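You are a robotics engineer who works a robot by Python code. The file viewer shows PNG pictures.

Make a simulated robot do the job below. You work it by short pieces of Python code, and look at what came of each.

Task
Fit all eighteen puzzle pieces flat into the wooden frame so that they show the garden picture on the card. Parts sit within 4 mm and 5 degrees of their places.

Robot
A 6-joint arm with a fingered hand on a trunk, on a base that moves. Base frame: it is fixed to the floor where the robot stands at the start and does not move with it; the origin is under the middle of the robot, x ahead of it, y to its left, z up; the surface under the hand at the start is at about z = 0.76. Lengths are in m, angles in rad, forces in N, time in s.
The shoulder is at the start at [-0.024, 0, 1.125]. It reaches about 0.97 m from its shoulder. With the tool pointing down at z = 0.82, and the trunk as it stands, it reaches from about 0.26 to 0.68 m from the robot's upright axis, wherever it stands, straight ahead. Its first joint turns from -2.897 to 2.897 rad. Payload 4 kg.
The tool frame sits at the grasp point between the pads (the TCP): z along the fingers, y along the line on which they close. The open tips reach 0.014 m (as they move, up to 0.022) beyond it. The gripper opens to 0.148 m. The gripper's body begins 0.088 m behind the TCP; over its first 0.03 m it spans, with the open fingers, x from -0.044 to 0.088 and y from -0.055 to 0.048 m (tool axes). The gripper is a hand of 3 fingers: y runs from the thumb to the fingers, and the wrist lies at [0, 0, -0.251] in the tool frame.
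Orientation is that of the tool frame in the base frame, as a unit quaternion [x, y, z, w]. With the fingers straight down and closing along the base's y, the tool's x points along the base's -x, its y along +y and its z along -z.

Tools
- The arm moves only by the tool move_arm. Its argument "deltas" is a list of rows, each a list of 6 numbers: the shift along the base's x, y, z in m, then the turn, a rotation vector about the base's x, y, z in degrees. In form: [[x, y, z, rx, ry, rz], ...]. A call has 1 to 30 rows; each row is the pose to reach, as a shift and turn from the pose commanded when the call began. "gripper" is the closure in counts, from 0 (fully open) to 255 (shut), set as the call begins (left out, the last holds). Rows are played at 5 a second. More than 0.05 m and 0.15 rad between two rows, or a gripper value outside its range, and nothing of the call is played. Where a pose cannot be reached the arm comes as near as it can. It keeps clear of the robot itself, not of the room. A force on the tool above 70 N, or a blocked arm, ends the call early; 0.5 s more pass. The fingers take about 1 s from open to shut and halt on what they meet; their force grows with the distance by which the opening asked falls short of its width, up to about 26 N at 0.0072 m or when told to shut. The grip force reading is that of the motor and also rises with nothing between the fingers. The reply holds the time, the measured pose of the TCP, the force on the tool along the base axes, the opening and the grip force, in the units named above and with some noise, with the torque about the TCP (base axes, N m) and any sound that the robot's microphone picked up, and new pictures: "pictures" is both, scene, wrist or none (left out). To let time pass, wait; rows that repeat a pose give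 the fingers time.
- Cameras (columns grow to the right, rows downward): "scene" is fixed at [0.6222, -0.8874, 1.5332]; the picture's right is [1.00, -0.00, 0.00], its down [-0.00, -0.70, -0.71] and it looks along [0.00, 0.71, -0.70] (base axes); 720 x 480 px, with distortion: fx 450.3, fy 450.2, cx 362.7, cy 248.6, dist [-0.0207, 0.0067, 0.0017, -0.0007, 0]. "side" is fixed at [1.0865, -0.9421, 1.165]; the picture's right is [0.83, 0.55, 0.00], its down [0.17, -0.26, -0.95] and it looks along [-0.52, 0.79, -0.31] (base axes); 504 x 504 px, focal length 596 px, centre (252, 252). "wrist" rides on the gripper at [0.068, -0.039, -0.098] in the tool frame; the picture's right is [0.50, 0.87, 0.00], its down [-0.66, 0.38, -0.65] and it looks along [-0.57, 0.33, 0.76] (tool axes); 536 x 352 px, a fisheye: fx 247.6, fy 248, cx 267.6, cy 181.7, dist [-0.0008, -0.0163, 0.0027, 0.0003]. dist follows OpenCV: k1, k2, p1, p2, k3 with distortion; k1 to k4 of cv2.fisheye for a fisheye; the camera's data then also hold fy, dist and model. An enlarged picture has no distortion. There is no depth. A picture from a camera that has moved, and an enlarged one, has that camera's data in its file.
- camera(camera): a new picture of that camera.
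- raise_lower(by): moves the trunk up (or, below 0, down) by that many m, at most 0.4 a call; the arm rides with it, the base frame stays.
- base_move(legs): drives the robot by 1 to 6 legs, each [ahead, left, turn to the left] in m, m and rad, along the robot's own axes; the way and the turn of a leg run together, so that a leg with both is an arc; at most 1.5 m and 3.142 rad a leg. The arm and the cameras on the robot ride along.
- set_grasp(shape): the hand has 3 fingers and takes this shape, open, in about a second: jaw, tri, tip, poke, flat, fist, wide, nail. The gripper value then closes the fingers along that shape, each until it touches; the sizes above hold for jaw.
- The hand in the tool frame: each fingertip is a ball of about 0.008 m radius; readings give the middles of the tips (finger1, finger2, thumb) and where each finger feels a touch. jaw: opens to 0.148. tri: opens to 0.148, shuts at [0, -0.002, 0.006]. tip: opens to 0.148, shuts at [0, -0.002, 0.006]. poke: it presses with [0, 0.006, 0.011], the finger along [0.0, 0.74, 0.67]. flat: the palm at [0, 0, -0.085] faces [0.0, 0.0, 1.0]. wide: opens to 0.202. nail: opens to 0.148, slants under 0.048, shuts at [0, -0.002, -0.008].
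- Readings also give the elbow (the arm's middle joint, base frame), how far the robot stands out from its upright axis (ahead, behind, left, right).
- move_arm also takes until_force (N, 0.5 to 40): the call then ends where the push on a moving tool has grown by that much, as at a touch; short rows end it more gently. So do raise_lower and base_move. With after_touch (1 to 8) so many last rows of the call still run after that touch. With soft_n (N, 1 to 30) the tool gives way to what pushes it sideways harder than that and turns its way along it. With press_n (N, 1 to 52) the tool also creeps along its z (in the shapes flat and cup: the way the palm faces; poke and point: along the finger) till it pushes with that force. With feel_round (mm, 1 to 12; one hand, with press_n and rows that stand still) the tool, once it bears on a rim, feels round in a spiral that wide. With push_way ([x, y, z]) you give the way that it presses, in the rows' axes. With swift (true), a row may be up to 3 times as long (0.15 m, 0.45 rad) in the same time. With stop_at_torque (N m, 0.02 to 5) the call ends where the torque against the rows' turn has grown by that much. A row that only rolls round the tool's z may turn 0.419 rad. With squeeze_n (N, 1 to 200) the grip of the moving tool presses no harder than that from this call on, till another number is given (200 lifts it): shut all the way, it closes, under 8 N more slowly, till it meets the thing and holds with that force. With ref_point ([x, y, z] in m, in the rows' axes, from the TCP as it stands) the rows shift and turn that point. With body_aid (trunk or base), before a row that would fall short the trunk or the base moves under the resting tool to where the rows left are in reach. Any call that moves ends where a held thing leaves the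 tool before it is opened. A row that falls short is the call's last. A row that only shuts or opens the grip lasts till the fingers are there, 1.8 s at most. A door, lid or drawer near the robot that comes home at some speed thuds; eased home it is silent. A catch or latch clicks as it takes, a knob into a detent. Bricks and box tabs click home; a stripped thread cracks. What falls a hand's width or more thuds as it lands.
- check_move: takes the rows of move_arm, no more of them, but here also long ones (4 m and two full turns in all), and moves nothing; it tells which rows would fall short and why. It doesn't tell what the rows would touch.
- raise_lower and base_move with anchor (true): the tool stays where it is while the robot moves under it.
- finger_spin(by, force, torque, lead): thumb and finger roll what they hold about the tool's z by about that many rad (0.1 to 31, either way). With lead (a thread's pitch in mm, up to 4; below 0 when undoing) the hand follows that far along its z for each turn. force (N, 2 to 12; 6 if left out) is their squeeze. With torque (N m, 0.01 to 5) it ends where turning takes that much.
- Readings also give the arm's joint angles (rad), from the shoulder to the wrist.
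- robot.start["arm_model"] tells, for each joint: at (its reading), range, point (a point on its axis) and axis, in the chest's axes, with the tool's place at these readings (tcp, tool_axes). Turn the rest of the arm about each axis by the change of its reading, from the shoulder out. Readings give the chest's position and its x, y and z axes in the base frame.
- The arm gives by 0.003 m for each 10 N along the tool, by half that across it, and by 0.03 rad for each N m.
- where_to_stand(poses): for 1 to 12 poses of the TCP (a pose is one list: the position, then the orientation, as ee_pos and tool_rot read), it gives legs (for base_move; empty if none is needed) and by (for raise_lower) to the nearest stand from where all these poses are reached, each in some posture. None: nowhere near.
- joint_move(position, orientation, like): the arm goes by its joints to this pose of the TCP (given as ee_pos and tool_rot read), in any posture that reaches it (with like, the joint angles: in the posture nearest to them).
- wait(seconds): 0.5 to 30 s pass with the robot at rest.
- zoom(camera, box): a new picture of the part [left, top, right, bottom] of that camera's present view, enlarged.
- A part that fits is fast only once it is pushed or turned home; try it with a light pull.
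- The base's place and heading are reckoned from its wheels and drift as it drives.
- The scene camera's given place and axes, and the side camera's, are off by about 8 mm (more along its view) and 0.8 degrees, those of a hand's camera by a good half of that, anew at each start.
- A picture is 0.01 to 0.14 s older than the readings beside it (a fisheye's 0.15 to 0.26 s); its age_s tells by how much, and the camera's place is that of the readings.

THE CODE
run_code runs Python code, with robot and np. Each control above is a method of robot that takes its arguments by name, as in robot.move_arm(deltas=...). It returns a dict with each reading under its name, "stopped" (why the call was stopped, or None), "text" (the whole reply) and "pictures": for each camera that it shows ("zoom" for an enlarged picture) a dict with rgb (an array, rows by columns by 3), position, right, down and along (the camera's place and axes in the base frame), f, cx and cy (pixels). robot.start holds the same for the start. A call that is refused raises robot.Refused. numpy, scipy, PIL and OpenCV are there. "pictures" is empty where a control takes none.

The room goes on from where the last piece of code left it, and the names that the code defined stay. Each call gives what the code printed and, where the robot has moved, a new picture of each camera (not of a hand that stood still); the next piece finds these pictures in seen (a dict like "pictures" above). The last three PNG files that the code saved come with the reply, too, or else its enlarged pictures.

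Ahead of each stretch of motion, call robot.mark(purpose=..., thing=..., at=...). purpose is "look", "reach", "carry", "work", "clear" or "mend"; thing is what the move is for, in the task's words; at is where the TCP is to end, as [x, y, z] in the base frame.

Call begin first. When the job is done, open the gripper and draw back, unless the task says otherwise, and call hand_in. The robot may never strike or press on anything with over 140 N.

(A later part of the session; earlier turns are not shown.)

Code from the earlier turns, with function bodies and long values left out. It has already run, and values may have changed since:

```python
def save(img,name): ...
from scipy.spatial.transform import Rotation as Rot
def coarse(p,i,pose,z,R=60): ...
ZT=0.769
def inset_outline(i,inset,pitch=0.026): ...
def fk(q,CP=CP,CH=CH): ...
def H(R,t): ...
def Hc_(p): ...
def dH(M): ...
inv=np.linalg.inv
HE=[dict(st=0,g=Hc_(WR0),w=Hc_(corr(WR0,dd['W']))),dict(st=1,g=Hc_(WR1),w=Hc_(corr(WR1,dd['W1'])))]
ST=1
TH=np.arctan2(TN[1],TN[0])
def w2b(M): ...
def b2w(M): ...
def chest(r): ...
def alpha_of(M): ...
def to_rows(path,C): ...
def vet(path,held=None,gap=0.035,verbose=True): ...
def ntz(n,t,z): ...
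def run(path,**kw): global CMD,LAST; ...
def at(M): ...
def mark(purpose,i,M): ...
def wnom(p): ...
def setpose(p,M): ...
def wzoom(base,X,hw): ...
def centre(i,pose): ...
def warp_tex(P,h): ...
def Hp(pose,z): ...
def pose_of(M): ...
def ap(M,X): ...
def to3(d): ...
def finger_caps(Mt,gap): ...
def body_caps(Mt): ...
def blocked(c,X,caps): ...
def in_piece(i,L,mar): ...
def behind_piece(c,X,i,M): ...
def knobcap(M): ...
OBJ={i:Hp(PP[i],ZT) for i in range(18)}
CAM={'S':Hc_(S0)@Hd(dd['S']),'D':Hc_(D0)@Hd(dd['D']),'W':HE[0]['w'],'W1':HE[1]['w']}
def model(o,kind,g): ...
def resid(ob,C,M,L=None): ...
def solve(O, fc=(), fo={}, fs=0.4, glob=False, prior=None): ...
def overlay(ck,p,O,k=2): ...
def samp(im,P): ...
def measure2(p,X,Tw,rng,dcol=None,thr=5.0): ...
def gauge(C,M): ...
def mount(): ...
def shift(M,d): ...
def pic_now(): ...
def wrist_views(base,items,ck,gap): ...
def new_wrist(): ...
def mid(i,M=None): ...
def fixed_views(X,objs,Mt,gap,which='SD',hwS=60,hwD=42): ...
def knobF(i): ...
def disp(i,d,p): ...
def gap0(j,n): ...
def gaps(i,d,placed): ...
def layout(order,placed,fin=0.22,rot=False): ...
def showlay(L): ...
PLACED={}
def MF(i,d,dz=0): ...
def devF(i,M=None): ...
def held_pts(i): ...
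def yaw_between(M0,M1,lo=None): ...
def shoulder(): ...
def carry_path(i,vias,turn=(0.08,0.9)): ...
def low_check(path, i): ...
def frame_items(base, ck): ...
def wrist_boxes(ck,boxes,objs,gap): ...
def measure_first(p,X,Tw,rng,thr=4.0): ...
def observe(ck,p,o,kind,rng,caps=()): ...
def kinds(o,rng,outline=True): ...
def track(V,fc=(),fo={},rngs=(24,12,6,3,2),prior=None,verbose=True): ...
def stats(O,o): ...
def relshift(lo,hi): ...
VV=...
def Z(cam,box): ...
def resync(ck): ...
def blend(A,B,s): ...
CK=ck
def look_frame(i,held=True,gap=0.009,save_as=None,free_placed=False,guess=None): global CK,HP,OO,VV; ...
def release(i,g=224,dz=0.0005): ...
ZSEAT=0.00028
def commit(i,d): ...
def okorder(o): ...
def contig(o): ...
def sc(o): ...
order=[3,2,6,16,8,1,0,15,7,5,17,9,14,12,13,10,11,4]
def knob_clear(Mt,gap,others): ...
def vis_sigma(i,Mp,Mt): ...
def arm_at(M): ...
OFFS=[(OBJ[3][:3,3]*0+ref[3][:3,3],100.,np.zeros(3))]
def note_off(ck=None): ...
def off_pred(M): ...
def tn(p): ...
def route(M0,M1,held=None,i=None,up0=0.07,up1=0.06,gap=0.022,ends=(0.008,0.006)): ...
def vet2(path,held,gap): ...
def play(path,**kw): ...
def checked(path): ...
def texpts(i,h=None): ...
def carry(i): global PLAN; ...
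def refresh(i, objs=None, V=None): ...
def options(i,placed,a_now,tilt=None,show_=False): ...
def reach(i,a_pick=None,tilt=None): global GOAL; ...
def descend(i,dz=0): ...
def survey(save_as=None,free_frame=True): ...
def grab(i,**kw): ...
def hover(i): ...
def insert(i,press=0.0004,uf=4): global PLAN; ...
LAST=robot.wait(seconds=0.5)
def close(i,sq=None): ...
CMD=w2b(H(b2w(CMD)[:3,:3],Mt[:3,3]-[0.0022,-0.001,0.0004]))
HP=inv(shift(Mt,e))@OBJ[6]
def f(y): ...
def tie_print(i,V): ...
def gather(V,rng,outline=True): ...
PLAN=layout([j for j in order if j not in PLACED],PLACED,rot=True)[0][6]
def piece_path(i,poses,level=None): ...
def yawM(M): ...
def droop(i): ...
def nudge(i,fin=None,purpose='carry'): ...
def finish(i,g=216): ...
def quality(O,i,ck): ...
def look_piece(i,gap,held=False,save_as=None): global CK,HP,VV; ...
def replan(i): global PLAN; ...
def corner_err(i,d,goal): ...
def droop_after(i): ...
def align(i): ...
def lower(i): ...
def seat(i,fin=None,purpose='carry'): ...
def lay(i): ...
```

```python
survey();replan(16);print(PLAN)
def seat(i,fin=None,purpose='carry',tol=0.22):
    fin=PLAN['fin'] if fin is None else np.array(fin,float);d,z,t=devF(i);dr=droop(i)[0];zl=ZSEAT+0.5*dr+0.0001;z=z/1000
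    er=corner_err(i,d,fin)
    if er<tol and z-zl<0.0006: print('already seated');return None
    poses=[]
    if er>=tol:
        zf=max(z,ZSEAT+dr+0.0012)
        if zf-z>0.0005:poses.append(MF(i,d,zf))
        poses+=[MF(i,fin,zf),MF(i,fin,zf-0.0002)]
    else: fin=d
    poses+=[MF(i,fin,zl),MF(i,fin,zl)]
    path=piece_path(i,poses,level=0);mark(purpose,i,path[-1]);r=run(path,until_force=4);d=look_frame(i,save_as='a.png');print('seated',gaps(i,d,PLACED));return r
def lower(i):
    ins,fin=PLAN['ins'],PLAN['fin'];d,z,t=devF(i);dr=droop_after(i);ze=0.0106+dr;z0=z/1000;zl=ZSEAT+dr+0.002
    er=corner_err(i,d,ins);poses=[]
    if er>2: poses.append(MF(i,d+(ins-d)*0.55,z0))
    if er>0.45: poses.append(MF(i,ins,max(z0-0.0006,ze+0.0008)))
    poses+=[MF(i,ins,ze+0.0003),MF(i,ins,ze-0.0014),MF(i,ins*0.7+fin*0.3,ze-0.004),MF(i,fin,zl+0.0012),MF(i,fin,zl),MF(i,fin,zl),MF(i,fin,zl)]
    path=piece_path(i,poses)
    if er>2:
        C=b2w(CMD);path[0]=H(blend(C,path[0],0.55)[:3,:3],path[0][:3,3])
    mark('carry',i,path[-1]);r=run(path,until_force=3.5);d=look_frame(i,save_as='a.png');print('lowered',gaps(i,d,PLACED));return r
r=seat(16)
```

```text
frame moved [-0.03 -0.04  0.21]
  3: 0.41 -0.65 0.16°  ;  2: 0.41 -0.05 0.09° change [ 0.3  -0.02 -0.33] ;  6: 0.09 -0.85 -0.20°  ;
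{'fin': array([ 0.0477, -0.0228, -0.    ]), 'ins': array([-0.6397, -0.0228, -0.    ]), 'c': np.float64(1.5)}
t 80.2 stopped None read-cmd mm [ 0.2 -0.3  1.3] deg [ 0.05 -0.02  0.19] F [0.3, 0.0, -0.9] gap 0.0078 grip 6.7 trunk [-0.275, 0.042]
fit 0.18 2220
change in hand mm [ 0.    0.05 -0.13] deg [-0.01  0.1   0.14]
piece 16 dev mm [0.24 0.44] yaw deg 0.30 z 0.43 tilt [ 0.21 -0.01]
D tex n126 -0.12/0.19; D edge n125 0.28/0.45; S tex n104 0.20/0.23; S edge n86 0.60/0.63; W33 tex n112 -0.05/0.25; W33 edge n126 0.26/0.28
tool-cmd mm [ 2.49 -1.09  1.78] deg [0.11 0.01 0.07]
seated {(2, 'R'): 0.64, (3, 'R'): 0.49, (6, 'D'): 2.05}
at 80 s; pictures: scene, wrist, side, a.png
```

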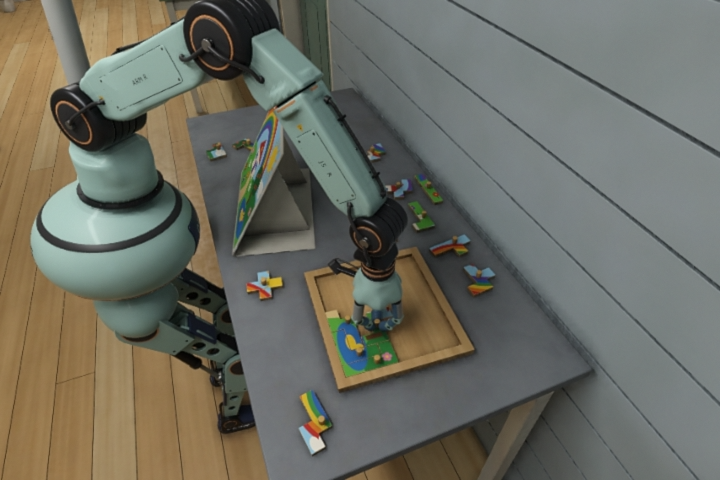

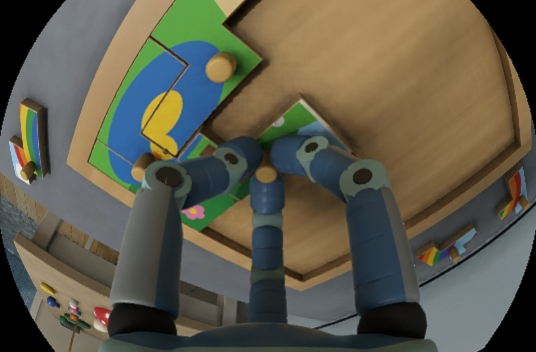

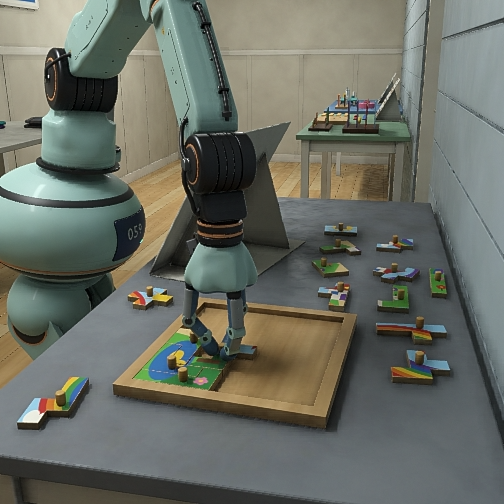

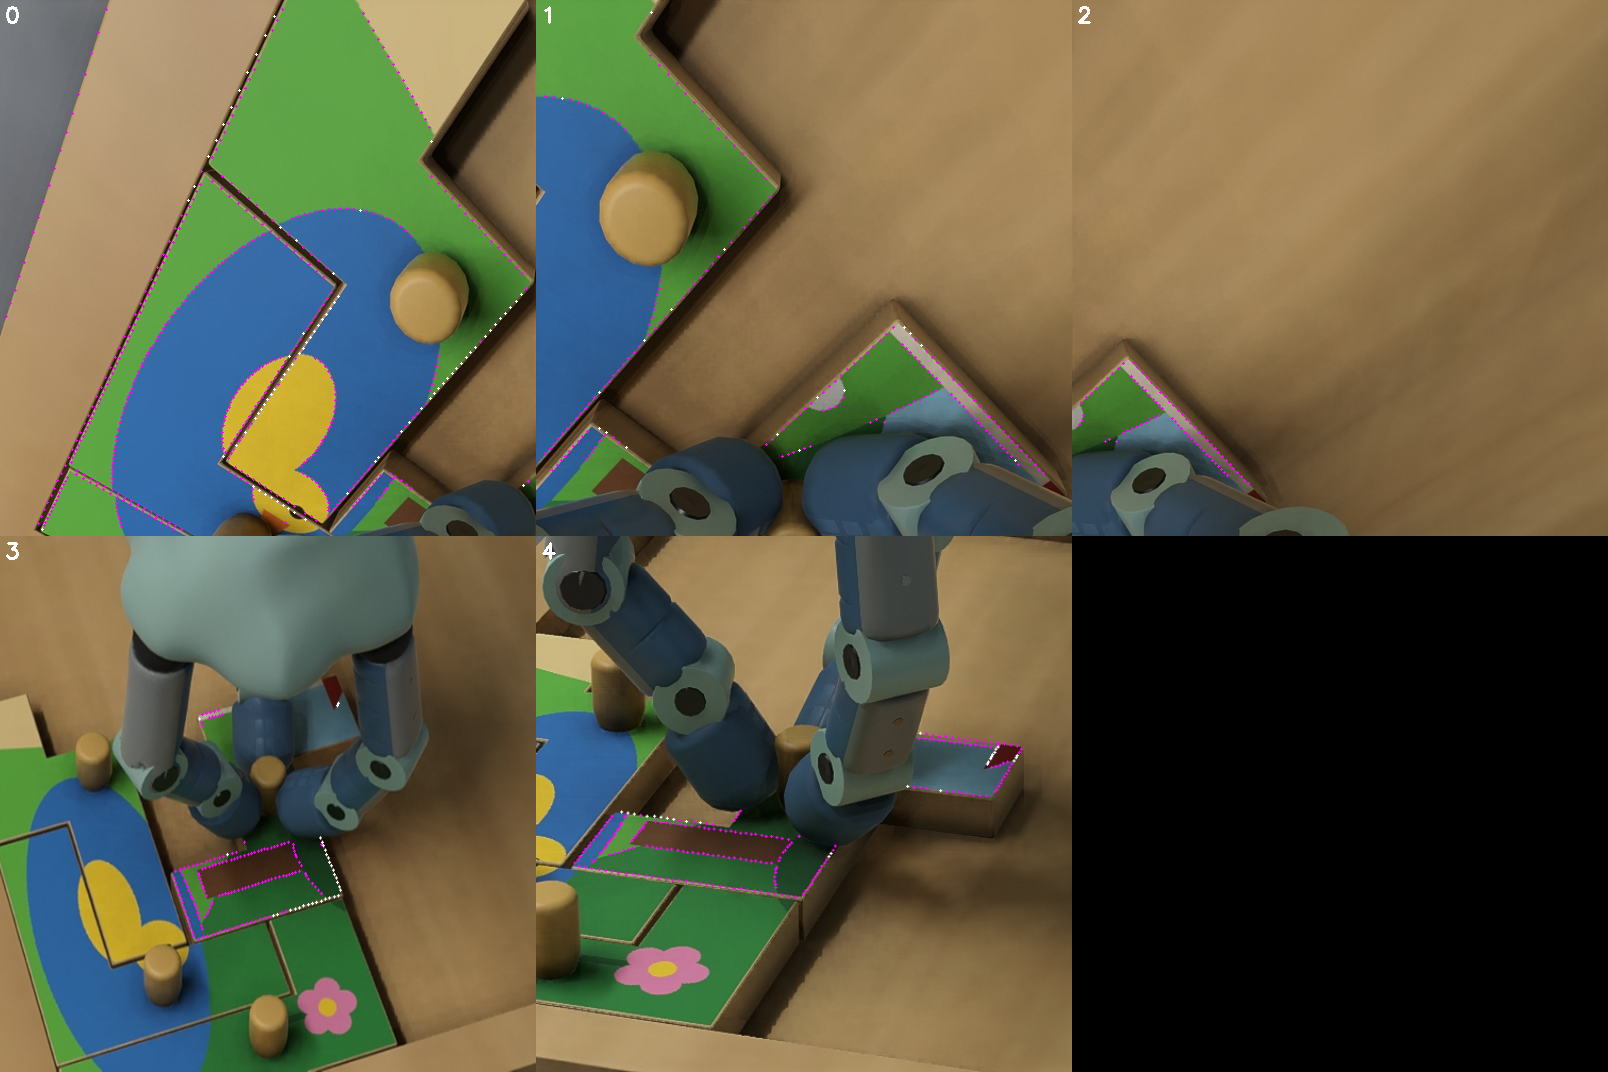

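```python
def jq(M):
    cp,ch=CHEST;B=M;v=B[:2,3]-(cp+ch@[0.03,0,0])[:2];hd=0.369 if ST==1 else LAST['robot x, y, heading'][2];az=np.arctan2(v[1],v[0])-hd
    q7=az-(np.radians(alpha_of(B)-210)+TH-hd)-1.556;q7=(q7+np.pi)%(2*np.pi)-np.pi
    q=np.array([-az,0.9,0,1.4,0,0.8,q7]);J_=[0,1,3,4,5,6]
    for it in range(60):
        p,R,P,A=fk(q,cp,ch);e=np.r_[B[:3,3]-p,Rot.from_matrix(B[:3,:3]@R.T).as_rotvec()]
        if np.linalg.norm(e)<1e-7:break
        J=np.array([np.r_[np.cross(A[k],p-P[k]),A[k]] for k in J_]).T
        dq=np.linalg.solve(J,e);q[J_]+=dq*min(1,0.3/np.abs(dq).max())
    return q[J_]
CHEST=chest(LAST);prev=None
for k,h in enumerate(HE):
    if 'cmd' not in h:continue
    qc=jq(h['cmd']);qa=jq(w2b(h['w']@inv(mount())));dq=(qc-prev)*1000 if prev is not None else qc*0;prev=qc
    print(k,'cmd step',np.round(np.clip(dq,-99,99),1),' actual-cmd',np.round((qa-qc)*1000,1))
```

```text
6 cmd step [ 0.  0.  0.  0.  0. -0.]  actual-cmd [  0.9   1.4 -10.3  -4.2   7.8   8.3]
7 cmd step [ 0.3 -3.   1.  -0.4  2.   0.3]  actual-cmd [  0.7   4.3 -10.9  -3.7   5.6   7.8]
8 cmd step [-99.  -19.2 -60.5 -99.   40.3  99. ]  actual-cmd [-3.4 -5.4  4.  -7.5  6.2  6.2]
9 cmd step [0. 0. 0. 0. 0. 0.]  actual-cmd [-3.5 -6.2  4.8 -8.3  6.   6.6]
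10 cmd step [  4.4  51.5 -23.9  -3.9 -27.8   1. ]  actual-cmd [-3.2 -2.   3.4 -8.8  2.7  6.3]
11 cmd step [ 99.    9.3 -61.7  99.   67.8  99. ]  actual-cmd [ -0.1   6.2 -14.   -0.4   4.9   0.1]
12 cmd step [  3.6  18.1   9.4  23.4 -34.3 -13.1]  actual-cmd [  0.5   5.3 -17.9   0.3  13.6   2.9]
13 cmd step [ 0.2 -1.9  0.7 -0.2  1.3  0.2]  actual-cmd [  1.1   5.8 -15.9   3.7   9.5  -2.4]
14 cmd step [-99.   89.1 -99.  -99.   99.  -99. ]  actual-cmd [-0.2 -2.4 -0.1 -0.   2.5  2.8]
15 cmd step [  1.8  41.  -17.8  -0.2 -23.3  -1.1]  actual-cmd [-0.  -1.6  2.9  0.8 -3.3  3. ]
16 cmd step [ 99. -99.  99.  99. -99.  99.]  actual-cmd [ -0.2   4.  -12.   -8.8  10.6   8.6]
17 cmd step [ -4.2  35.9 -22.8 -16.9  -0.9  14.6]  actual-cmd [-0.1  0.5 -7.1  0.6  3.7  3.1]
18 cmd step [0. 0. 0. 0. 0. 0.]  actual-cmd [ 0.3  0.8 -6.8  2.   2.6  1.1]
19 cmd step [ 10.8   0.2   6.2  44.7  -5.7 -34.8]  actual-cmd [-0.4  0.2 -6.6 -3.4  3.8  4.5]
20 cmd step [-0. -0. -0. -0.  0.  0.]  actual-cmd [-0.5  3.  -8.4 -3.5  3.9  5. ]
21 cmd step [ 0.6 -9.9  6.4 -5.8  3.7  1.6]  actual-cmd [ -0.5   5.8 -11.9  -0.1   5.    5.5]
22 cmd step [-6.3  4.  -3.2 -0.6 -1.5  6.7]  actual-cmd [ 1.1  0.4 -7.9  1.4  5.3  2.4]
23 cmd step [0. 0. 0. 0. 0. 0.]  actual-cmd [ 1.   0.7 -9.2  0.6  7.1  3.2]
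24 cmd step [  0.7   8.2 -19.1 -24.6  16.4  15. ]  actual-cmd [-0.9 -0.2 -8.1 -2.6  4.6  5.9]
25 cmd step [  1.2   1.3   0.8   0.7  -2.  -10. ]  actual-cmd [-0.7  0.1 -8.  -1.9  3.7  4. ]
26 cmd step [ 0.4 -5.   1.4 -1.2  3.6  0.9]  actual-cmd [-0.2  2.8 -8.1 -1.   0.8  2.6]
27 cmd step [ 99.  -71.8  99.   99.  -99.   99. ]  actual-cmd [ -8.8  -0.7  -9.6 -88.    2.2  94.3]
28 cmd step [-99.  99. -99. -99.  99. -99.]  actual-cmd [  0.7   2.7 -11.2   3.3   9.4  -2.5]
29 cmd step [ -9.8  29.3 -18.8 -49.4  -4.5  40.9]  actual-cmd [  0.7   1.7 -12.6   0.6  12.3   6.8]
30 cmd step [ -0.2   0.6   1.8   0.6  -2.7 -27.2]  actual-cmd [  1.2   1.5 -10.4   1.1  10.2   0.3]
31 cmd step [-0.6  0.8 -2.4 -0.6  1.8 22. ]  actual-cmd [  1.    2.  -12.1   0.8  11.3  -1.9]
at 80 s; pictures: none, as the robot has not moved
```

```python
BJ=np.array([0.55,1.5,1.1,2.0,1.8,2.6])*1e-3
JS=np.zeros(6);QLOG=[];MEAS=[]
def fkq(q):
    q7=np.zeros(7);q7[[0,1,3,4,5,6]]=q;p,R,_,_=fk(q7,*CHEST);return H(Rot.from_matrix(R).as_matrix(),p)
def wrapq(q,ref_): q=q.copy();q[5]+=2*np.pi*np.round((ref_[5]-q[5])/(2*np.pi));return q
_run=run
def run(path,**kw):
    global JS
    q=jq(CMD);r=_run(path,**kw)
    for M in path:
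        q2=wrapq(jq(w2b(M)),q);JS=np.clip(JS-(q2-q),-BJ,BJ);QLOG.append(q2-q);q=q2
    return r
def comp(path,thr=0.3):
    # commands that make the joints really go where the path asks, despite their dead band
    qc=jq(CMD);q0=qc.copy();act=qc+JS;s0=JS.copy();out=[];fix=inv(fkq(q0))@CMD
    qf=wrapq(jq(w2b(path[-1])),q0)+s0
    for M in path:
        want=wrapq(jq(w2b(M)),q0)+s0;d=want-act;s=act-qc
        for j in range(6):
            same=-s[j]*np.sign(d[j])>0.6*BJ[j]
            if abs(d[j])>1e-6 and (same or abs(d[j])>thr*2*BJ[j]): qc[j]=want[j]+np.sign(d[j])*BJ[j];act[j]=want[j]
        out.append(b2w(fkq(qc)@fix))
    return out
_pp=piece_path
def piece_path(i,poses,level=None): return comp(_pp(i,poses,level))
_lf=look_frame
def look_frame(i,**kw):
    d=_lf(i,**kw);MEAS.append(dict(n=len(QLOG),cmd=CMD.copy(),tool=resync(CK).copy(),i=i,held=kw.get('held',True),z=devF(i)[1],st=ST));return d
q=jq(CMD)
for nm,dv in(('down',[0,0,-1e-3]),('right',-OBJ['F'][:3,0]*-1e-3),('up',OBJ['F'][:3,1]*1e-3)): print(nm,((jq(shift(CMD,dv))-q)*1000).round(2))
d=devF(16)[0];showlay(layout([j for j in order if j not in PLACED and j!=16],{**PLACED,16:d},rot=True)[0])
showlay(layout([j for j in order if j not in PLACED and j!=16],{**PLACED,16:PLAN['fin']},rot=True)[0])
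```

```text
down [-0.17  2.03 -0.66  0.24 -1.37 -0.14]
right [ 1.31  1.36 -3.01 -0.12  1.75 -1.06]
up [-1.15  1.26 -3.33 -0.56  1.94  1.76]
8:1.50 1:1.50 0:0.80 15:0.64 7:0.93 5:0.97 17:0.77 9:1.50 14:0.81 12:1.10 13:0.65 10:0.97 11:0.97 4:0.56
8:1.50 1:1.50 0:0.81 15:0.97 7:0.90 5:0.98 17:0.80 9:1.50 14:0.81 12:1.10 13:0.94 10:0.95 11:0.95 4:0.56
at 80 s; pictures: none, as the robot has not moved
```

```python
JS=np.array([0.3,-0.7,1.1,0,-0.3,-2.6])*1e-3
MEAS.append(dict(n=0,cmd=CMD.copy(),tool=resync(CK).copy(),i=16,held=True,z=0.43,st=ST))
r=seat(16)
```

```text
t 81.5 stopped None read-cmd mm [ 0.7 -0.3  2.5] deg [ 0.1   0.03 -0.06] F [0.1, -0.9, 0.8] gap 0.0078 grip 6.8 trunk [-0.275, 0.042]
fit 0.19 2212
change in hand mm [-0.15 -0.09  0.78] deg [ 0.21 -0.15  0.3 ]
piece 16 dev mm [ 0.68 -0.46] yaw deg 0.10 z 0.58 tilt [ 0.1  -0.18]
D tex n126 0.02/0.17; D edge n125 0.03/0.14; S tex n102 0.49/0.49; S edge n85 0.89/0.89; W34 tex n117 -0.00/0.15; W34 edge n124 0.38/0.40
tool-cmd mm [ 2.46 -1.12  1.52] deg [ 0.18  0.12 -0.07]
seated {(2, 'R'): 0.24, (3, 'R'): 0.15, (6, 'D'): 1.11}
at 81 s; pictures: scene, wrist, side, a.png
```

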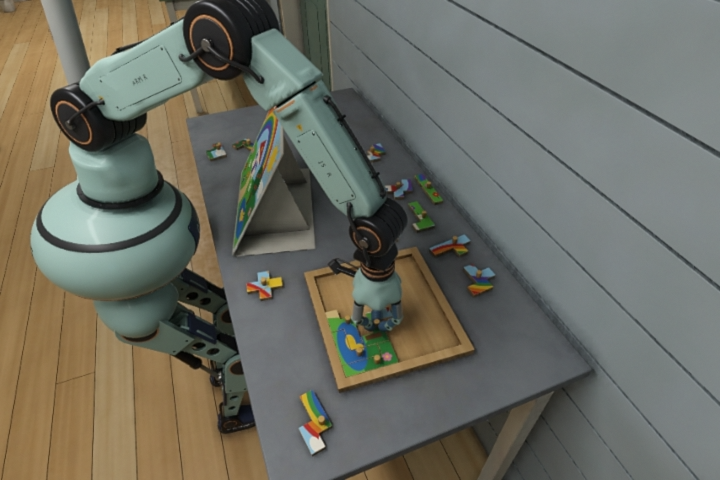

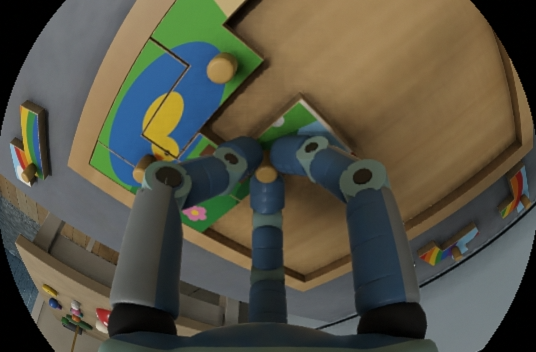

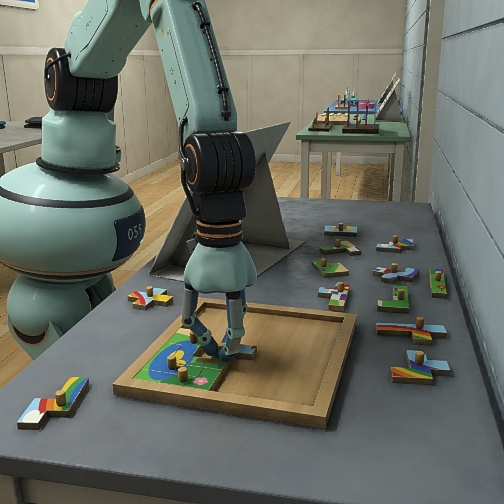

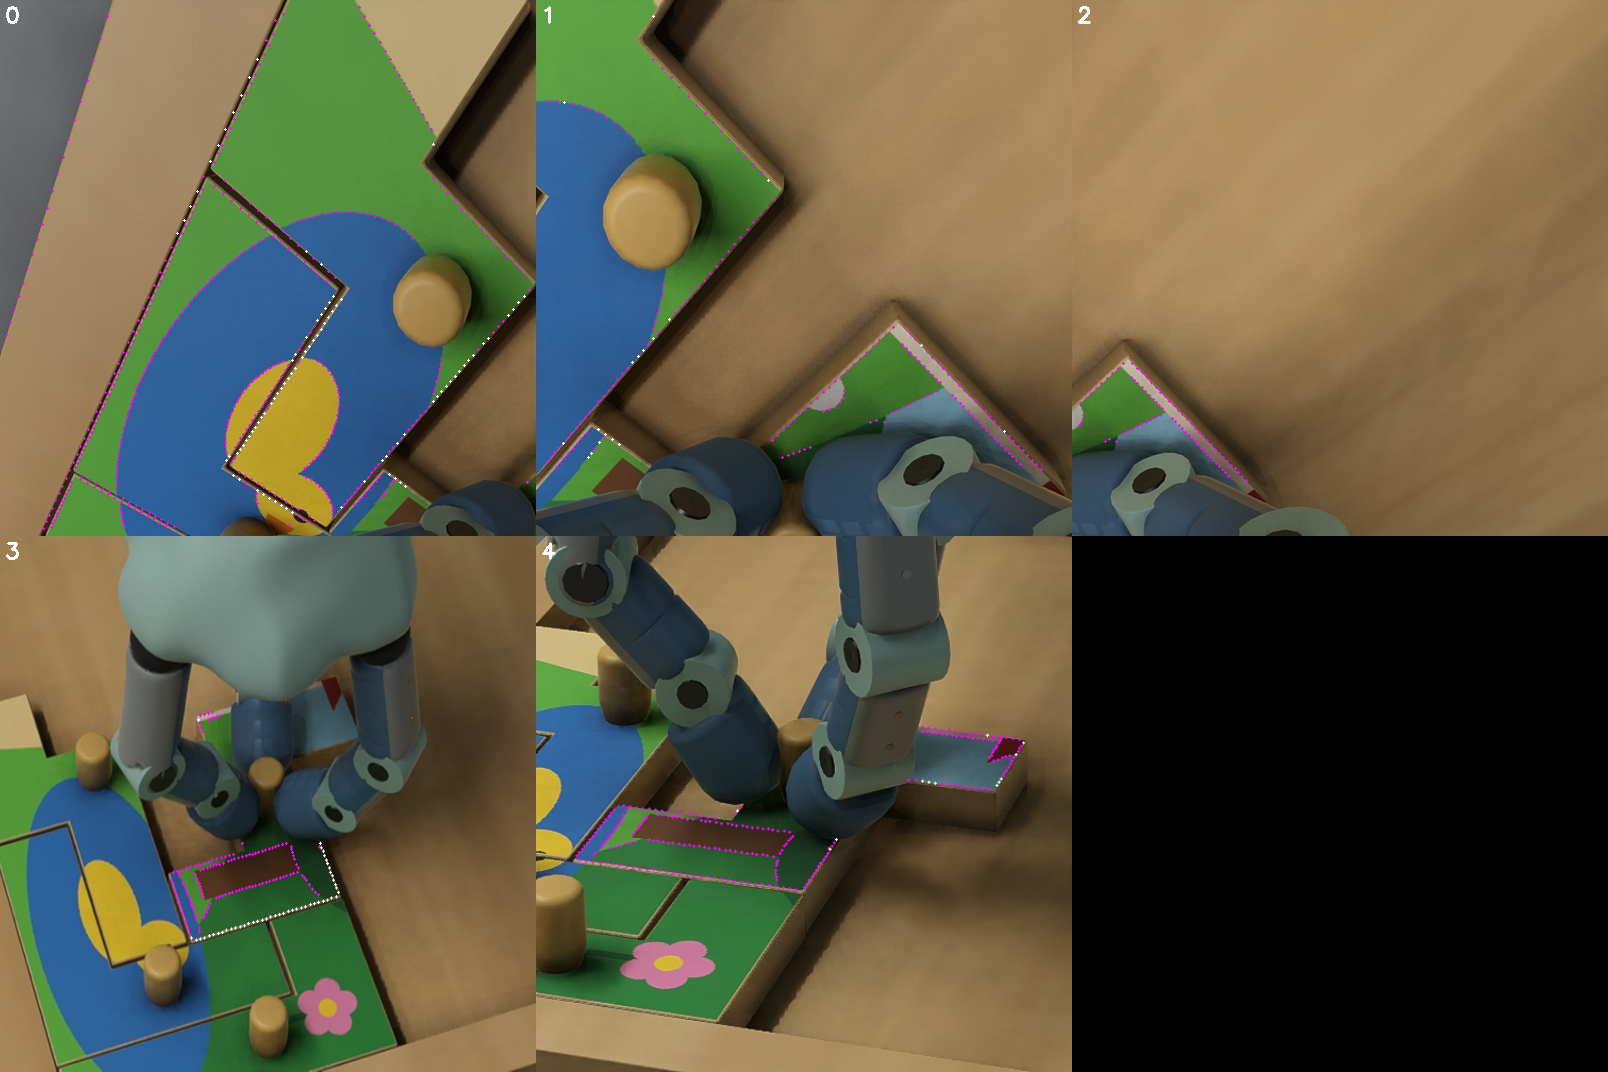

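```python
piece_path=_pp
def settle():
    global LAST
    LAST=robot.wait(seconds=0.5)
settle();d=look_frame(16,save_as='a.png');print(gaps(16,d,PLACED))
showlay(layout([j for j in order if j not in PLACED and j!=16],{**PLACED,16:d},rot=True)[0])
```

```text
fit 0.17 2217
change in hand mm [-0.01 -0.12  0.09] deg [-0.1   0.07 -0.01]
piece 16 dev mm [ 0.3  -0.41] yaw deg 0.09 z 0.56 tilt [ 0.14 -0.12]
D tex n126 -0.03/0.09; D edge n125 0.01/0.30; S tex n103 0.17/0.17; S edge n85 0.59/0.59; W35 tex n116 0.07/0.11; W35 edge n127 0.36/0.39
tool-cmd mm [ 2.5  -0.71  1.4 ] deg [ 0.18  0.08 -0.07]
{(2, 'R'): 0.63, (3, 'R'): 0.54, (6, 'D'): 1.16}
8:1.50 1:1.50 0:0.81 15:0.97 7:0.68 5:0.98 17:0.80 9:1.50 14:0.81 12:1.10 13:0.94 10:0.95 11:0.95 4:0.56
at 82 s; pictures: scene, wrist, side, a.png
```

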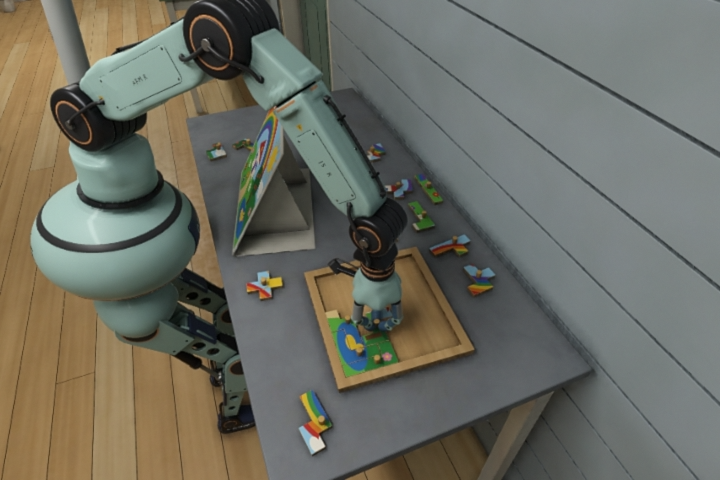

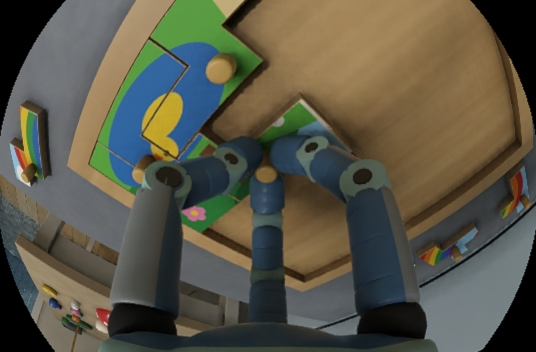

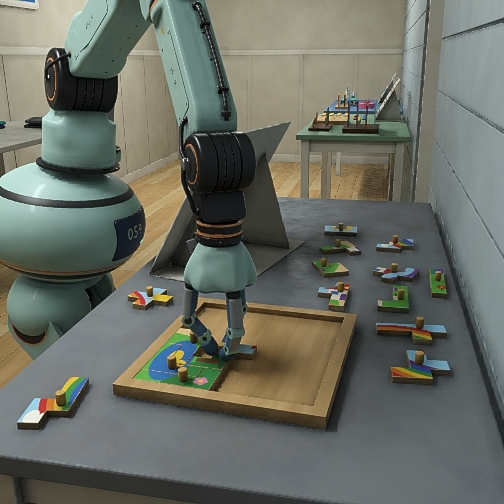

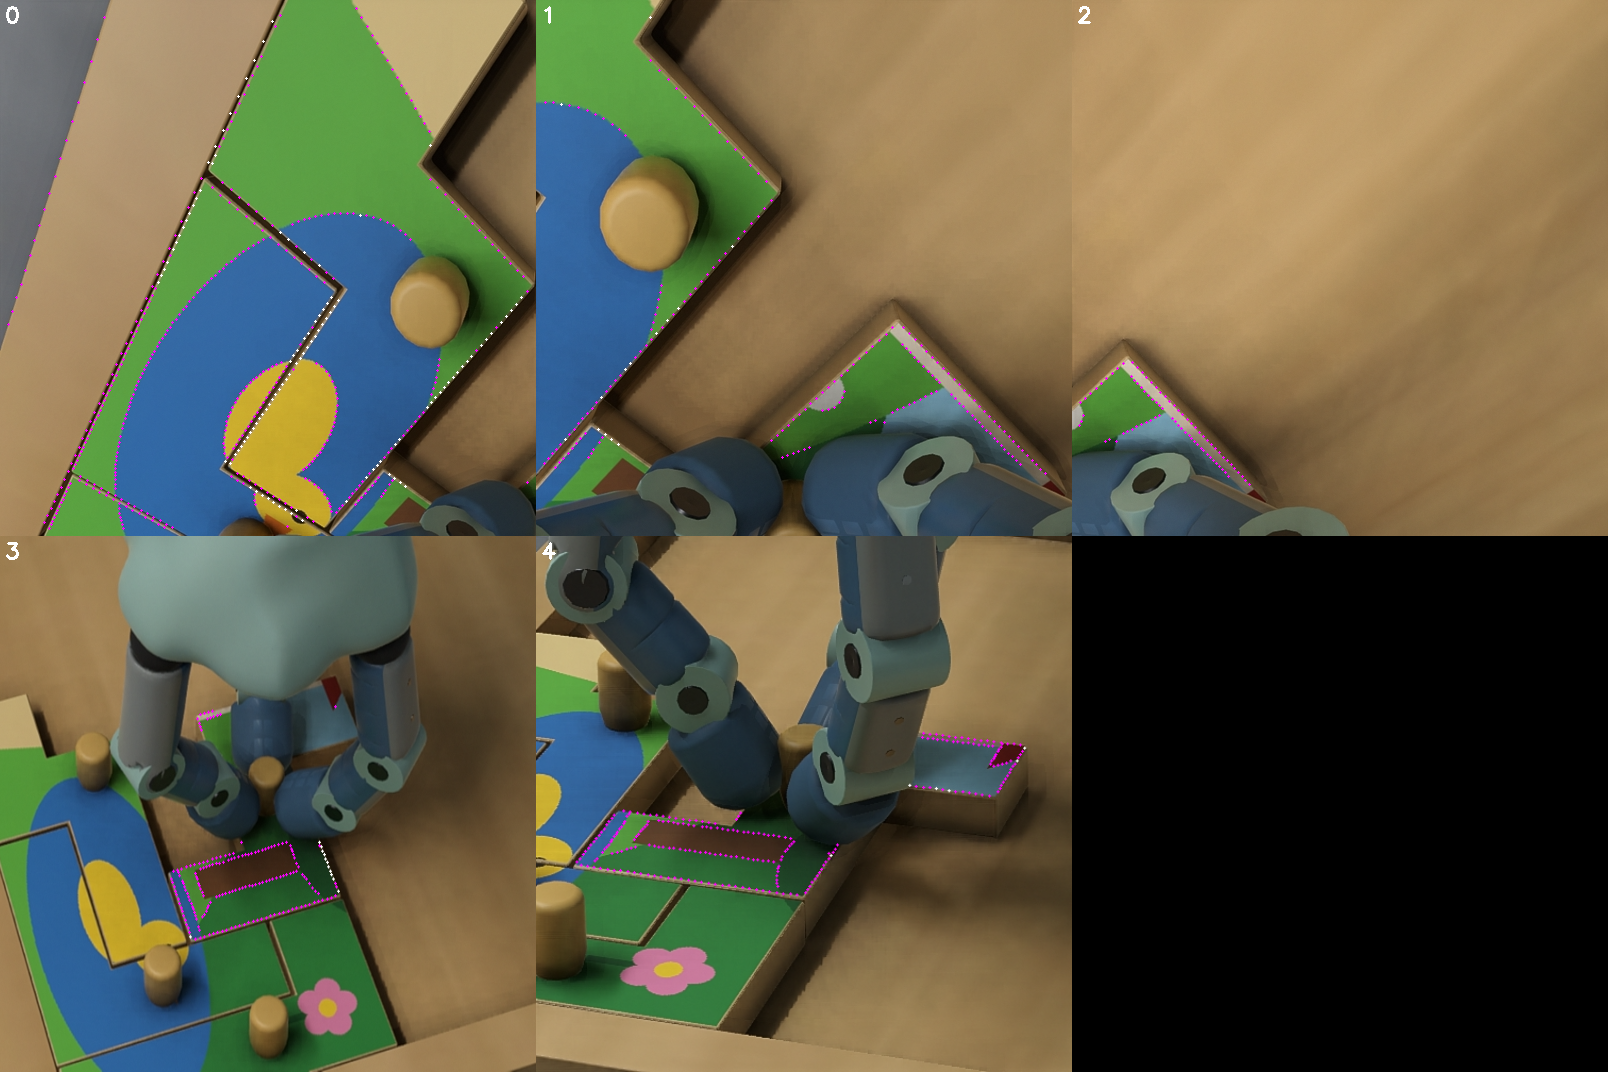

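```python
for k in range(5):
    settle();VF=fixed_views(mid(16),[16],resync(CK),0.009);track(VF,fo={16:range(6)},rngs=(4,2),verbose=False);d,z,t=devF(16)
    print(LAST['clock'],d[:2].round(2),'%.2f'%np.degrees(d[2]),round(z,2),t.round(2),LAST['chest position'],LAST['robot x, y, heading'])
```

```text
82.5 [ 0.19 -0.46] 0.13 0.46 [ 0.16 -0.08] [0.0979, -0.1164, 1.1292] [0.1504, -0.0967, 0.369]
83.0 [ 0.2  -0.45] 0.14 0.47 [ 0.15 -0.09] [0.0979, -0.1164, 1.1292] [0.1504, -0.0967, 0.369]
83.5 [ 0.19 -0.46] 0.14 0.46 [ 0.16 -0.08] [0.0979, -0.1164, 1.1292] [0.1504, -0.0967, 0.369]
84.0 [ 0.19 -0.46] 0.13 0.46 [ 0.16 -0.09] [0.0979, -0.1164, 1.1292] [0.1504, -0.0967, 0.369]
84.5 [ 0.18 -0.47] 0.13 0.45 [ 0.16 -0.09] [0.0979, -0.1164, 1.1292] [0.1504, -0.0967, 0.369]
at 85 s; pictures: scene, wrist, side, 638_zoom.png, 640_zoom.png, 641_zoom.png
```

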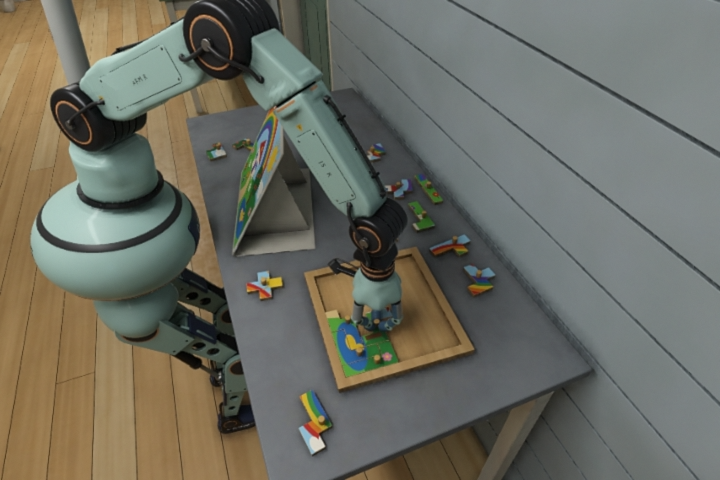

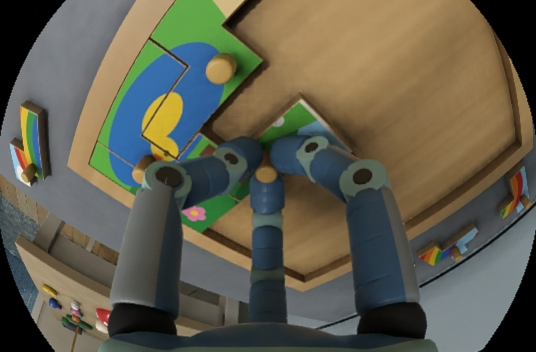

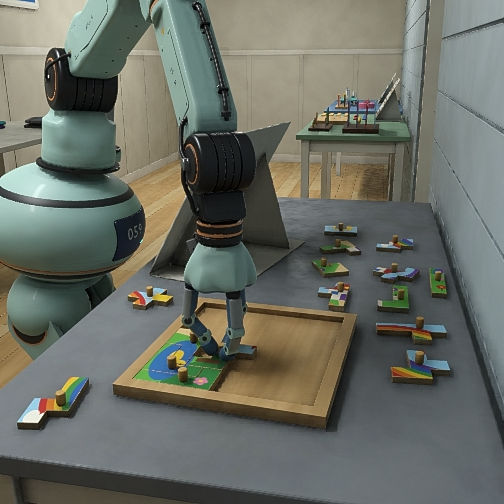

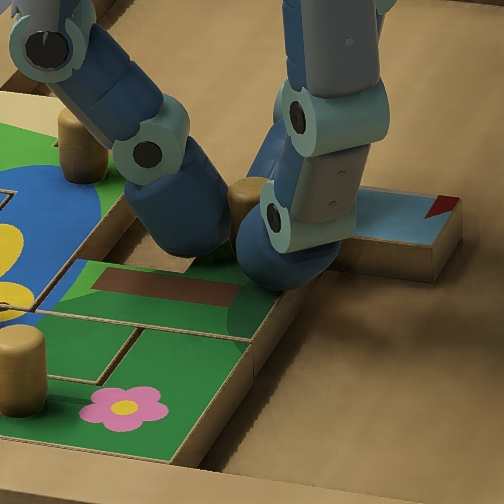

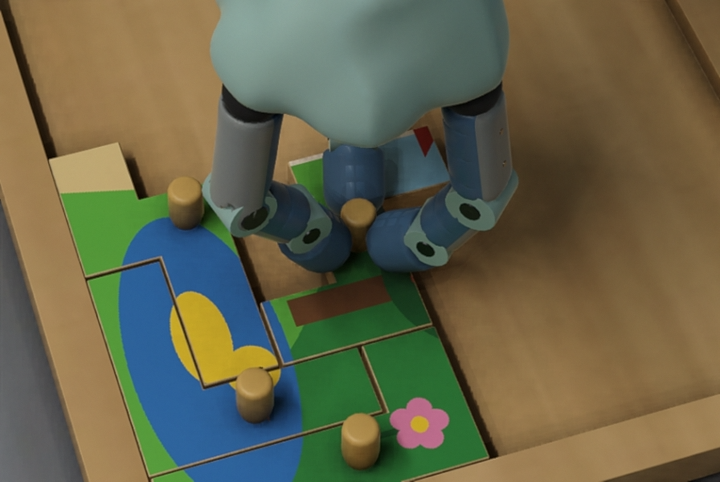

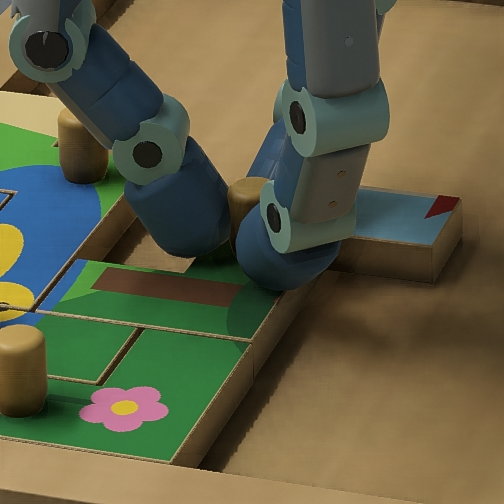

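```python
SQ=10
if finish(16):
    grab(8);survey()
```

```text
t 85.4 stopped None read-cmd mm [0.3 1.  0.6] deg [ 0.1   0.03 -0.06] F [0.4, -0.5, -0.3] gap 0.0206 grip 0.0 trunk [-0.275, 0.042]
None
fit 0.17 2280
piece 16 dev mm [ 0.19 -0.05] yaw deg 0.12 z 0.24 tilt [-0.    0.01]
D tex n129 -0.04/0.09; D edge n138 0.11/0.37; S tex n125 0.10/0.11; S edge n104 0.52/0.55; W36 tex n116 0.06/0.11; W36 edge n111 0.42/0.45
tool-cmd mm [ 2.46 -0.6   0.9 ] deg [ 0.18  0.08 -0.06]
LAID 16 [ 0.19 -0.05] 0.12 {(2, 'R'): 0.73, (3, 'R'): 0.64, (6, 'D'): 1.53}
8 [  1.01  50.    34.69   0.09  27.87   0.13   0.04   1.48   0.44 100.66  20.66]
route rows 18 easel 0.145 wall 0.036 turn -95
t 89.4 stopped None read-cmd mm [ 0.7 -0.   1.8] deg [-0.11 -0.03  0.03] F [0.0, 0.2, -0.4] gap 0.0223 grip 0.0 trunk [-0.275, 0.042]
knob in tool mm [-0.87 -0.31 42.99] | (np.int64(74), 74) W37 tex n74 -0.10/0.13; W37 edge n111 0.51/0.55 | tool-cmd [1.9 0.1 2.1]
down by picture -24.2 by model -22.0
t 90.9 stopped None read-cmd mm [-0.  -0.   1.5] deg [-0.09 -0.14  0.03] F [0.7, -0.5, 0.0] gap 0.0223 grip 0.1 trunk [-0.275, 0.042]
t 92.0 stopped None read-cmd mm [-0.1 -0.   1.3] deg [-0.09 -0.14  0.03] F [-0.1, 0.4, 0.0] gap 0.0069 grip 9.8 trunk [-0.275, 0.042]
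[[0.0057, 0.0026, 0.0055], [-0.005, 0.004, 0.0064], [0.0004, -0.0048, 0.0063]] [[0.0098, 0.006, 0.0054], [-0.0099, 0.0062, 0.0063], [0.0, -0.0118, 0.006]]
moved by the grip mm [0.72 0.33 0.35] deg [-0.19 -0.11  0.21]
knob in tool mm [-0.52  0.33 20.19] | (np.int64(19), 61) D tex n94 -0.00/0.11; D edge n137 0.33/0.35; S tex n60 -0.10/0.11; S edge n116 0.15/0.62; W38 tex n57 0.01/0.14; W38 edge n85 0.40/0.43 | tool-cmd [ 2.5 -0.1  1.8]
frame moved [-0.05 -0.02  0.04]
  3: 0.43 -0.64 0.14°  ;  2: 0.56 -0.06 -0.01° change [ 0.15 -0.01 -0.1 ] ;  6: 0.09 -0.87 -0.19°  ;  16: 0.23 -0.09 0.14°  ;
at 92 s; pictures: scene, wrist, side, a.png, b.png
```

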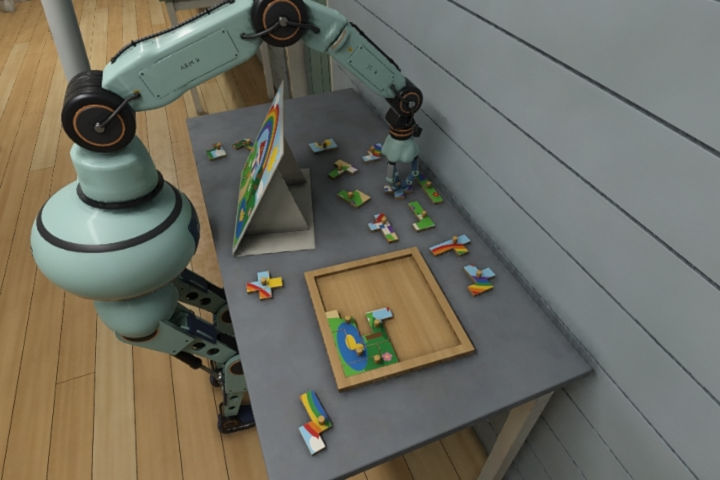

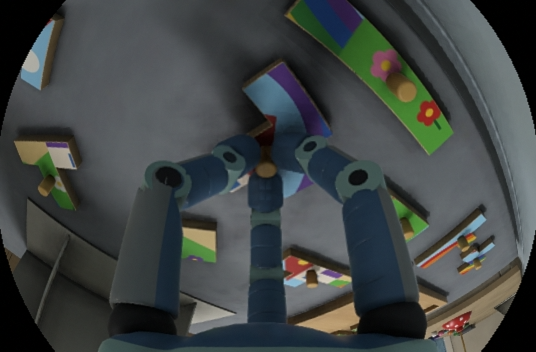

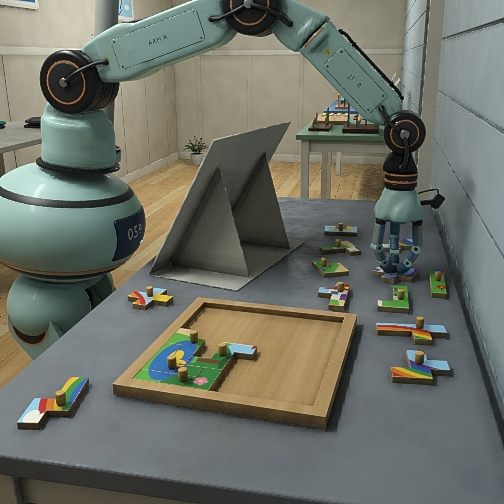

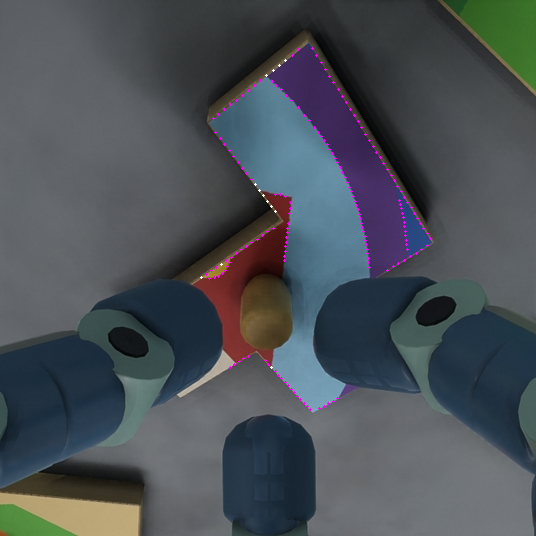

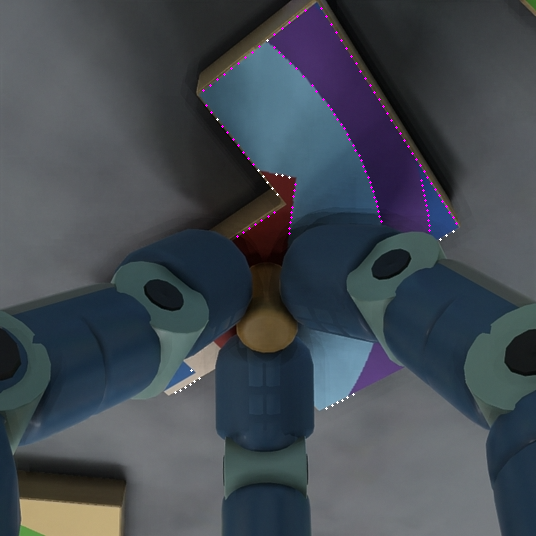

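```python
OFFS[:6]=[(p,a,e+[0.0007,0.0004,0.001]) for p,a,e in OFFS[:6]]
def lower(i):
    ins,fin=PLAN['ins'],PLAN['fin'];d,z,t=devF(i);dr=droop_after(i);ze=0.0106+dr;z0=z/1000;zl=ZSEAT+dr+0.0015
    er=corner_err(i,d,ins);poses=[]
    if er>2: poses.append(MF(i,d+(ins-d)*0.55,z0))
    if er>0.4: poses.append(MF(i,ins,max(z0-0.0006,ze+0.001)))
    if er>0.8: poses.append(MF(i,ins,ze+0.0008))
    poses+=[MF(i,ins,ze+0.0002),MF(i,ins,ze-0.0013),MF(i,ins*0.8+fin*0.2,ze-0.0036),MF(i,ins*0.35+fin*0.65,zl+0.0028),MF(i,fin,zl+0.0008),MF(i,fin,zl)]
    path=piece_path(i,poses)
    if er>2:
        C=b2w(CMD);path[0]=H(blend(C,path[0],0.55)[:3,:3],path[0][:3,3])
    mark('carry',i,path[-1]);r=run(path,until_force=3.5)
    if not r['stopped']:settle()
    d=look_frame(i,save_as='a.png');print('lowered',gaps(i,d,PLACED));return r
def align(i):
    ins=PLAN['ins'];d,z,t=devF(i);zl=0.0106+droop_after(i)+0.0009
    path=piece_path(i,[MF(i,d+(ins-d)*0.7,(z/1000+zl)/2+0.0002),MF(i,ins,zl)]);mark('carry',i,path[-1]);r=run(path,until_force=4)
    if not r['stopped']:settle()
    d=look_frame(i,save_as='a.png');print('aligned',gaps(i,d,PLACED));return r
def seat(i,fin=None,purpose='carry',tol=0.2):
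    fin=PLAN['fin'] if fin is None else np.array(fin,float);d,z,t=devF(i);dr=droop(i)[0];zl=ZSEAT+0.5*dr;z=z/1000
    er=corner_err(i,d,fin);poses=[]
    if er>=tol:
        zf=max(z,ZSEAT+dr+0.0008);poses+=[MF(i,fin,zf),MF(i,fin,zf-0.0003)]
    else: fin=d;poses.append(MF(i,fin,(z+zl)/2))
    poses+=[MF(i,fin,zl),MF(i,fin,zl)]
    path=piece_path(i,poses,level=0);mark(purpose,i,path[-1]);r=run(path,until_force=4);d=look_frame(i,save_as='a.png');print('seated',gaps(i,d,PLACED));return r
def room(i,d):
    rest=[j for j in order if j not in PLACED and j!=i]
    if not rest:return 9,9
    a=layout(rest,{**PLACED,i:d},rot=True)[0];b=layout(rest,{**PLACED,i:PLAN['fin']},rot=True)[0]
    bad=[(round(a[j]['c'],2),round(b[j]['c'],2),j) for j in rest if a[j]['c']<min(b[j]['c']-0.12,0.62)];return bad
def lay(i):
    replan(i);print('plan',PLAN,gaps(i,PLAN['ins'],PLACED));d,z,t=devF(i)
    tl=np.linalg.norm(t);er=corner_err(i,d,PLAN['ins'])
    for k in range(2):
        if PLAN['c']<1.15 and (er>PLAN['c']*(0.9 if k==0 else 1.0) or tl>1.7):
            r=align(i);d,z,t=devF(i);tl=np.linalg.norm(t);er=corner_err(i,d,PLAN['ins'])
            if r['stopped']: print('HOLD after align');return
    r=lower(i);d,z,t=devF(i)
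    if r['stopped'] or z>4.5 or np.linalg.norm(t)>2.4: print('HOLD after lower');return
    r=seat(i);d,z,t=devF(i)
    if (r and r['stopped']) or z>1.4 or corner_err(i,d,PLAN['fin'])>1.0: print('HOLD after seat');return
    return finish(i)
hover(8);ok=lay(8)
```

```text
plan {'fin': array([ 0.34  , -0.0228, -0.    ]), 'ins': array([-0.8007,  0.8226, -0.    ]), 'c': np.float64(1.5)}
route rows 15 easel 0.141 wall 0.037 turn 15
over knobs 0.047
t 95.4 stopped None read-cmd mm [ 0.4 -0.7  1.3] deg [-0.11 -0.12 -0.32] F [0.0, 0.7, -0.8] gap 0.0073 grip 9.7 trunk [-0.275, 0.042]
fit 0.11 2359
change in hand mm [0.27 0.33 1.24] deg [-0.57 -0.08  0.79]
piece 8 dev mm [-0.42  0.97] yaw deg 0.39 z 14.48 tilt [-0.31  0.36]
D tex n94 -0.02/0.10; D edge n135 0.20/0.25; S tex n53 0.05/0.12; S edge n116 0.14/0.31; W39 tex n96 -0.04/0.10; W39 edge n146 0.41/0.42
tool-cmd mm [ 2.88 -0.84  1.05] deg [-0.16 -0.26 -0.39]
{(16, 'D'): 1.8, (16, 'R'): 0.92}
plan {'fin': array([ 0.34  , -0.0228, -0.    ]), 'ins': array([-0.8007,  0.8226, -0.    ]), 'c': np.float64(1.5)} {(16, 'D'): 1.5, (16, 'R'): 1.5}
t 97.7 stopped None read-cmd mm [-0.4 -0.2  1.1] deg [ 0.04 -0.19 -0.04] F [-0.2, 0.1, 0.8] gap 0.0073 grip 10.2 trunk [-0.275, 0.042]
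fit 0.12 2401
change in hand mm [0. 0. 0.] deg [-0.02  0.09 -0.07]
piece 8 dev mm [ 0.58 -0.08] yaw deg 0.31 z 2.12 tilt [-0.22  0.38]
D tex n91 -0.04/0.13; D edge n134 0.20/0.26; S tex n52 0.03/0.18; S edge n110 -0.22/0.58; W40 tex n96 -0.01/0.09; W40 edge n146 0.38/0.40
tool-cmd mm [ 2.87 -1.12  0.93] deg [-0.16 -0.26 -0.  ]
lowered {(16, 'D'): 0.73, (16, 'R'): -0.03}
t 99.2 stopped None read-cmd mm [0.3 0.1 2.2] deg [-0.21 -0.16 -0.23] F [1.4, -0.4, 0.8] gap 0.0073 grip 10.3 trunk [-0.275, 0.042]
fit 0.14 2458
change in hand mm [ 0.05 -0.01 -0.19] deg [-0.07 -0.23  0.49]
piece 8 dev mm [ 0.63 -0.16] yaw deg 0.29 z 0.96 tilt [-0.44  0.48]
D tex n95 -0.11/0.23; D edge n133 0.05/0.34; S tex n52 -0.21/0.43; S edge n111 -0.46/0.74; W41 tex n96 0.00/0.09; W41 edge n147 0.39/0.44
tool-cmd mm [ 2.79 -1.42  1.59] deg [-0.16 -0.23 -0.2 ]
seated {(16, 'D'): 0.64, (16, 'R'): -0.07}
t 100.5 stopped None read-cmd mm [-0.6 -0.7  1. ] deg [-0.21 -0.16  0.02] F [-1.0, 0.1, -0.5] gap 0.0232 grip 0.0 trunk [-0.275, 0.042]
None
fit 0.12 2506
piece 8 dev mm [0.44 0.  ] yaw deg 0.37 z 0.26 tilt [0.04 0.03]
D tex n69 -0.09/0.12; D edge n119 0.19/0.25; S tex n51 0.11/0.20; S edge n104 -0.02/0.49; W42 tex n103 -0.05/0.11; W42 edge n157 0.30/0.41
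tool-cmd mm [ 2.88 -1.4  -0.45] deg [-0.16 -0.27 -0.19]
LAID 8 [0.44 0.  ] 0.37 {(16, 'D'): 0.83, (16, 'R'): 0.07}
at 101 s; pictures: scene, wrist, side, a.png
```

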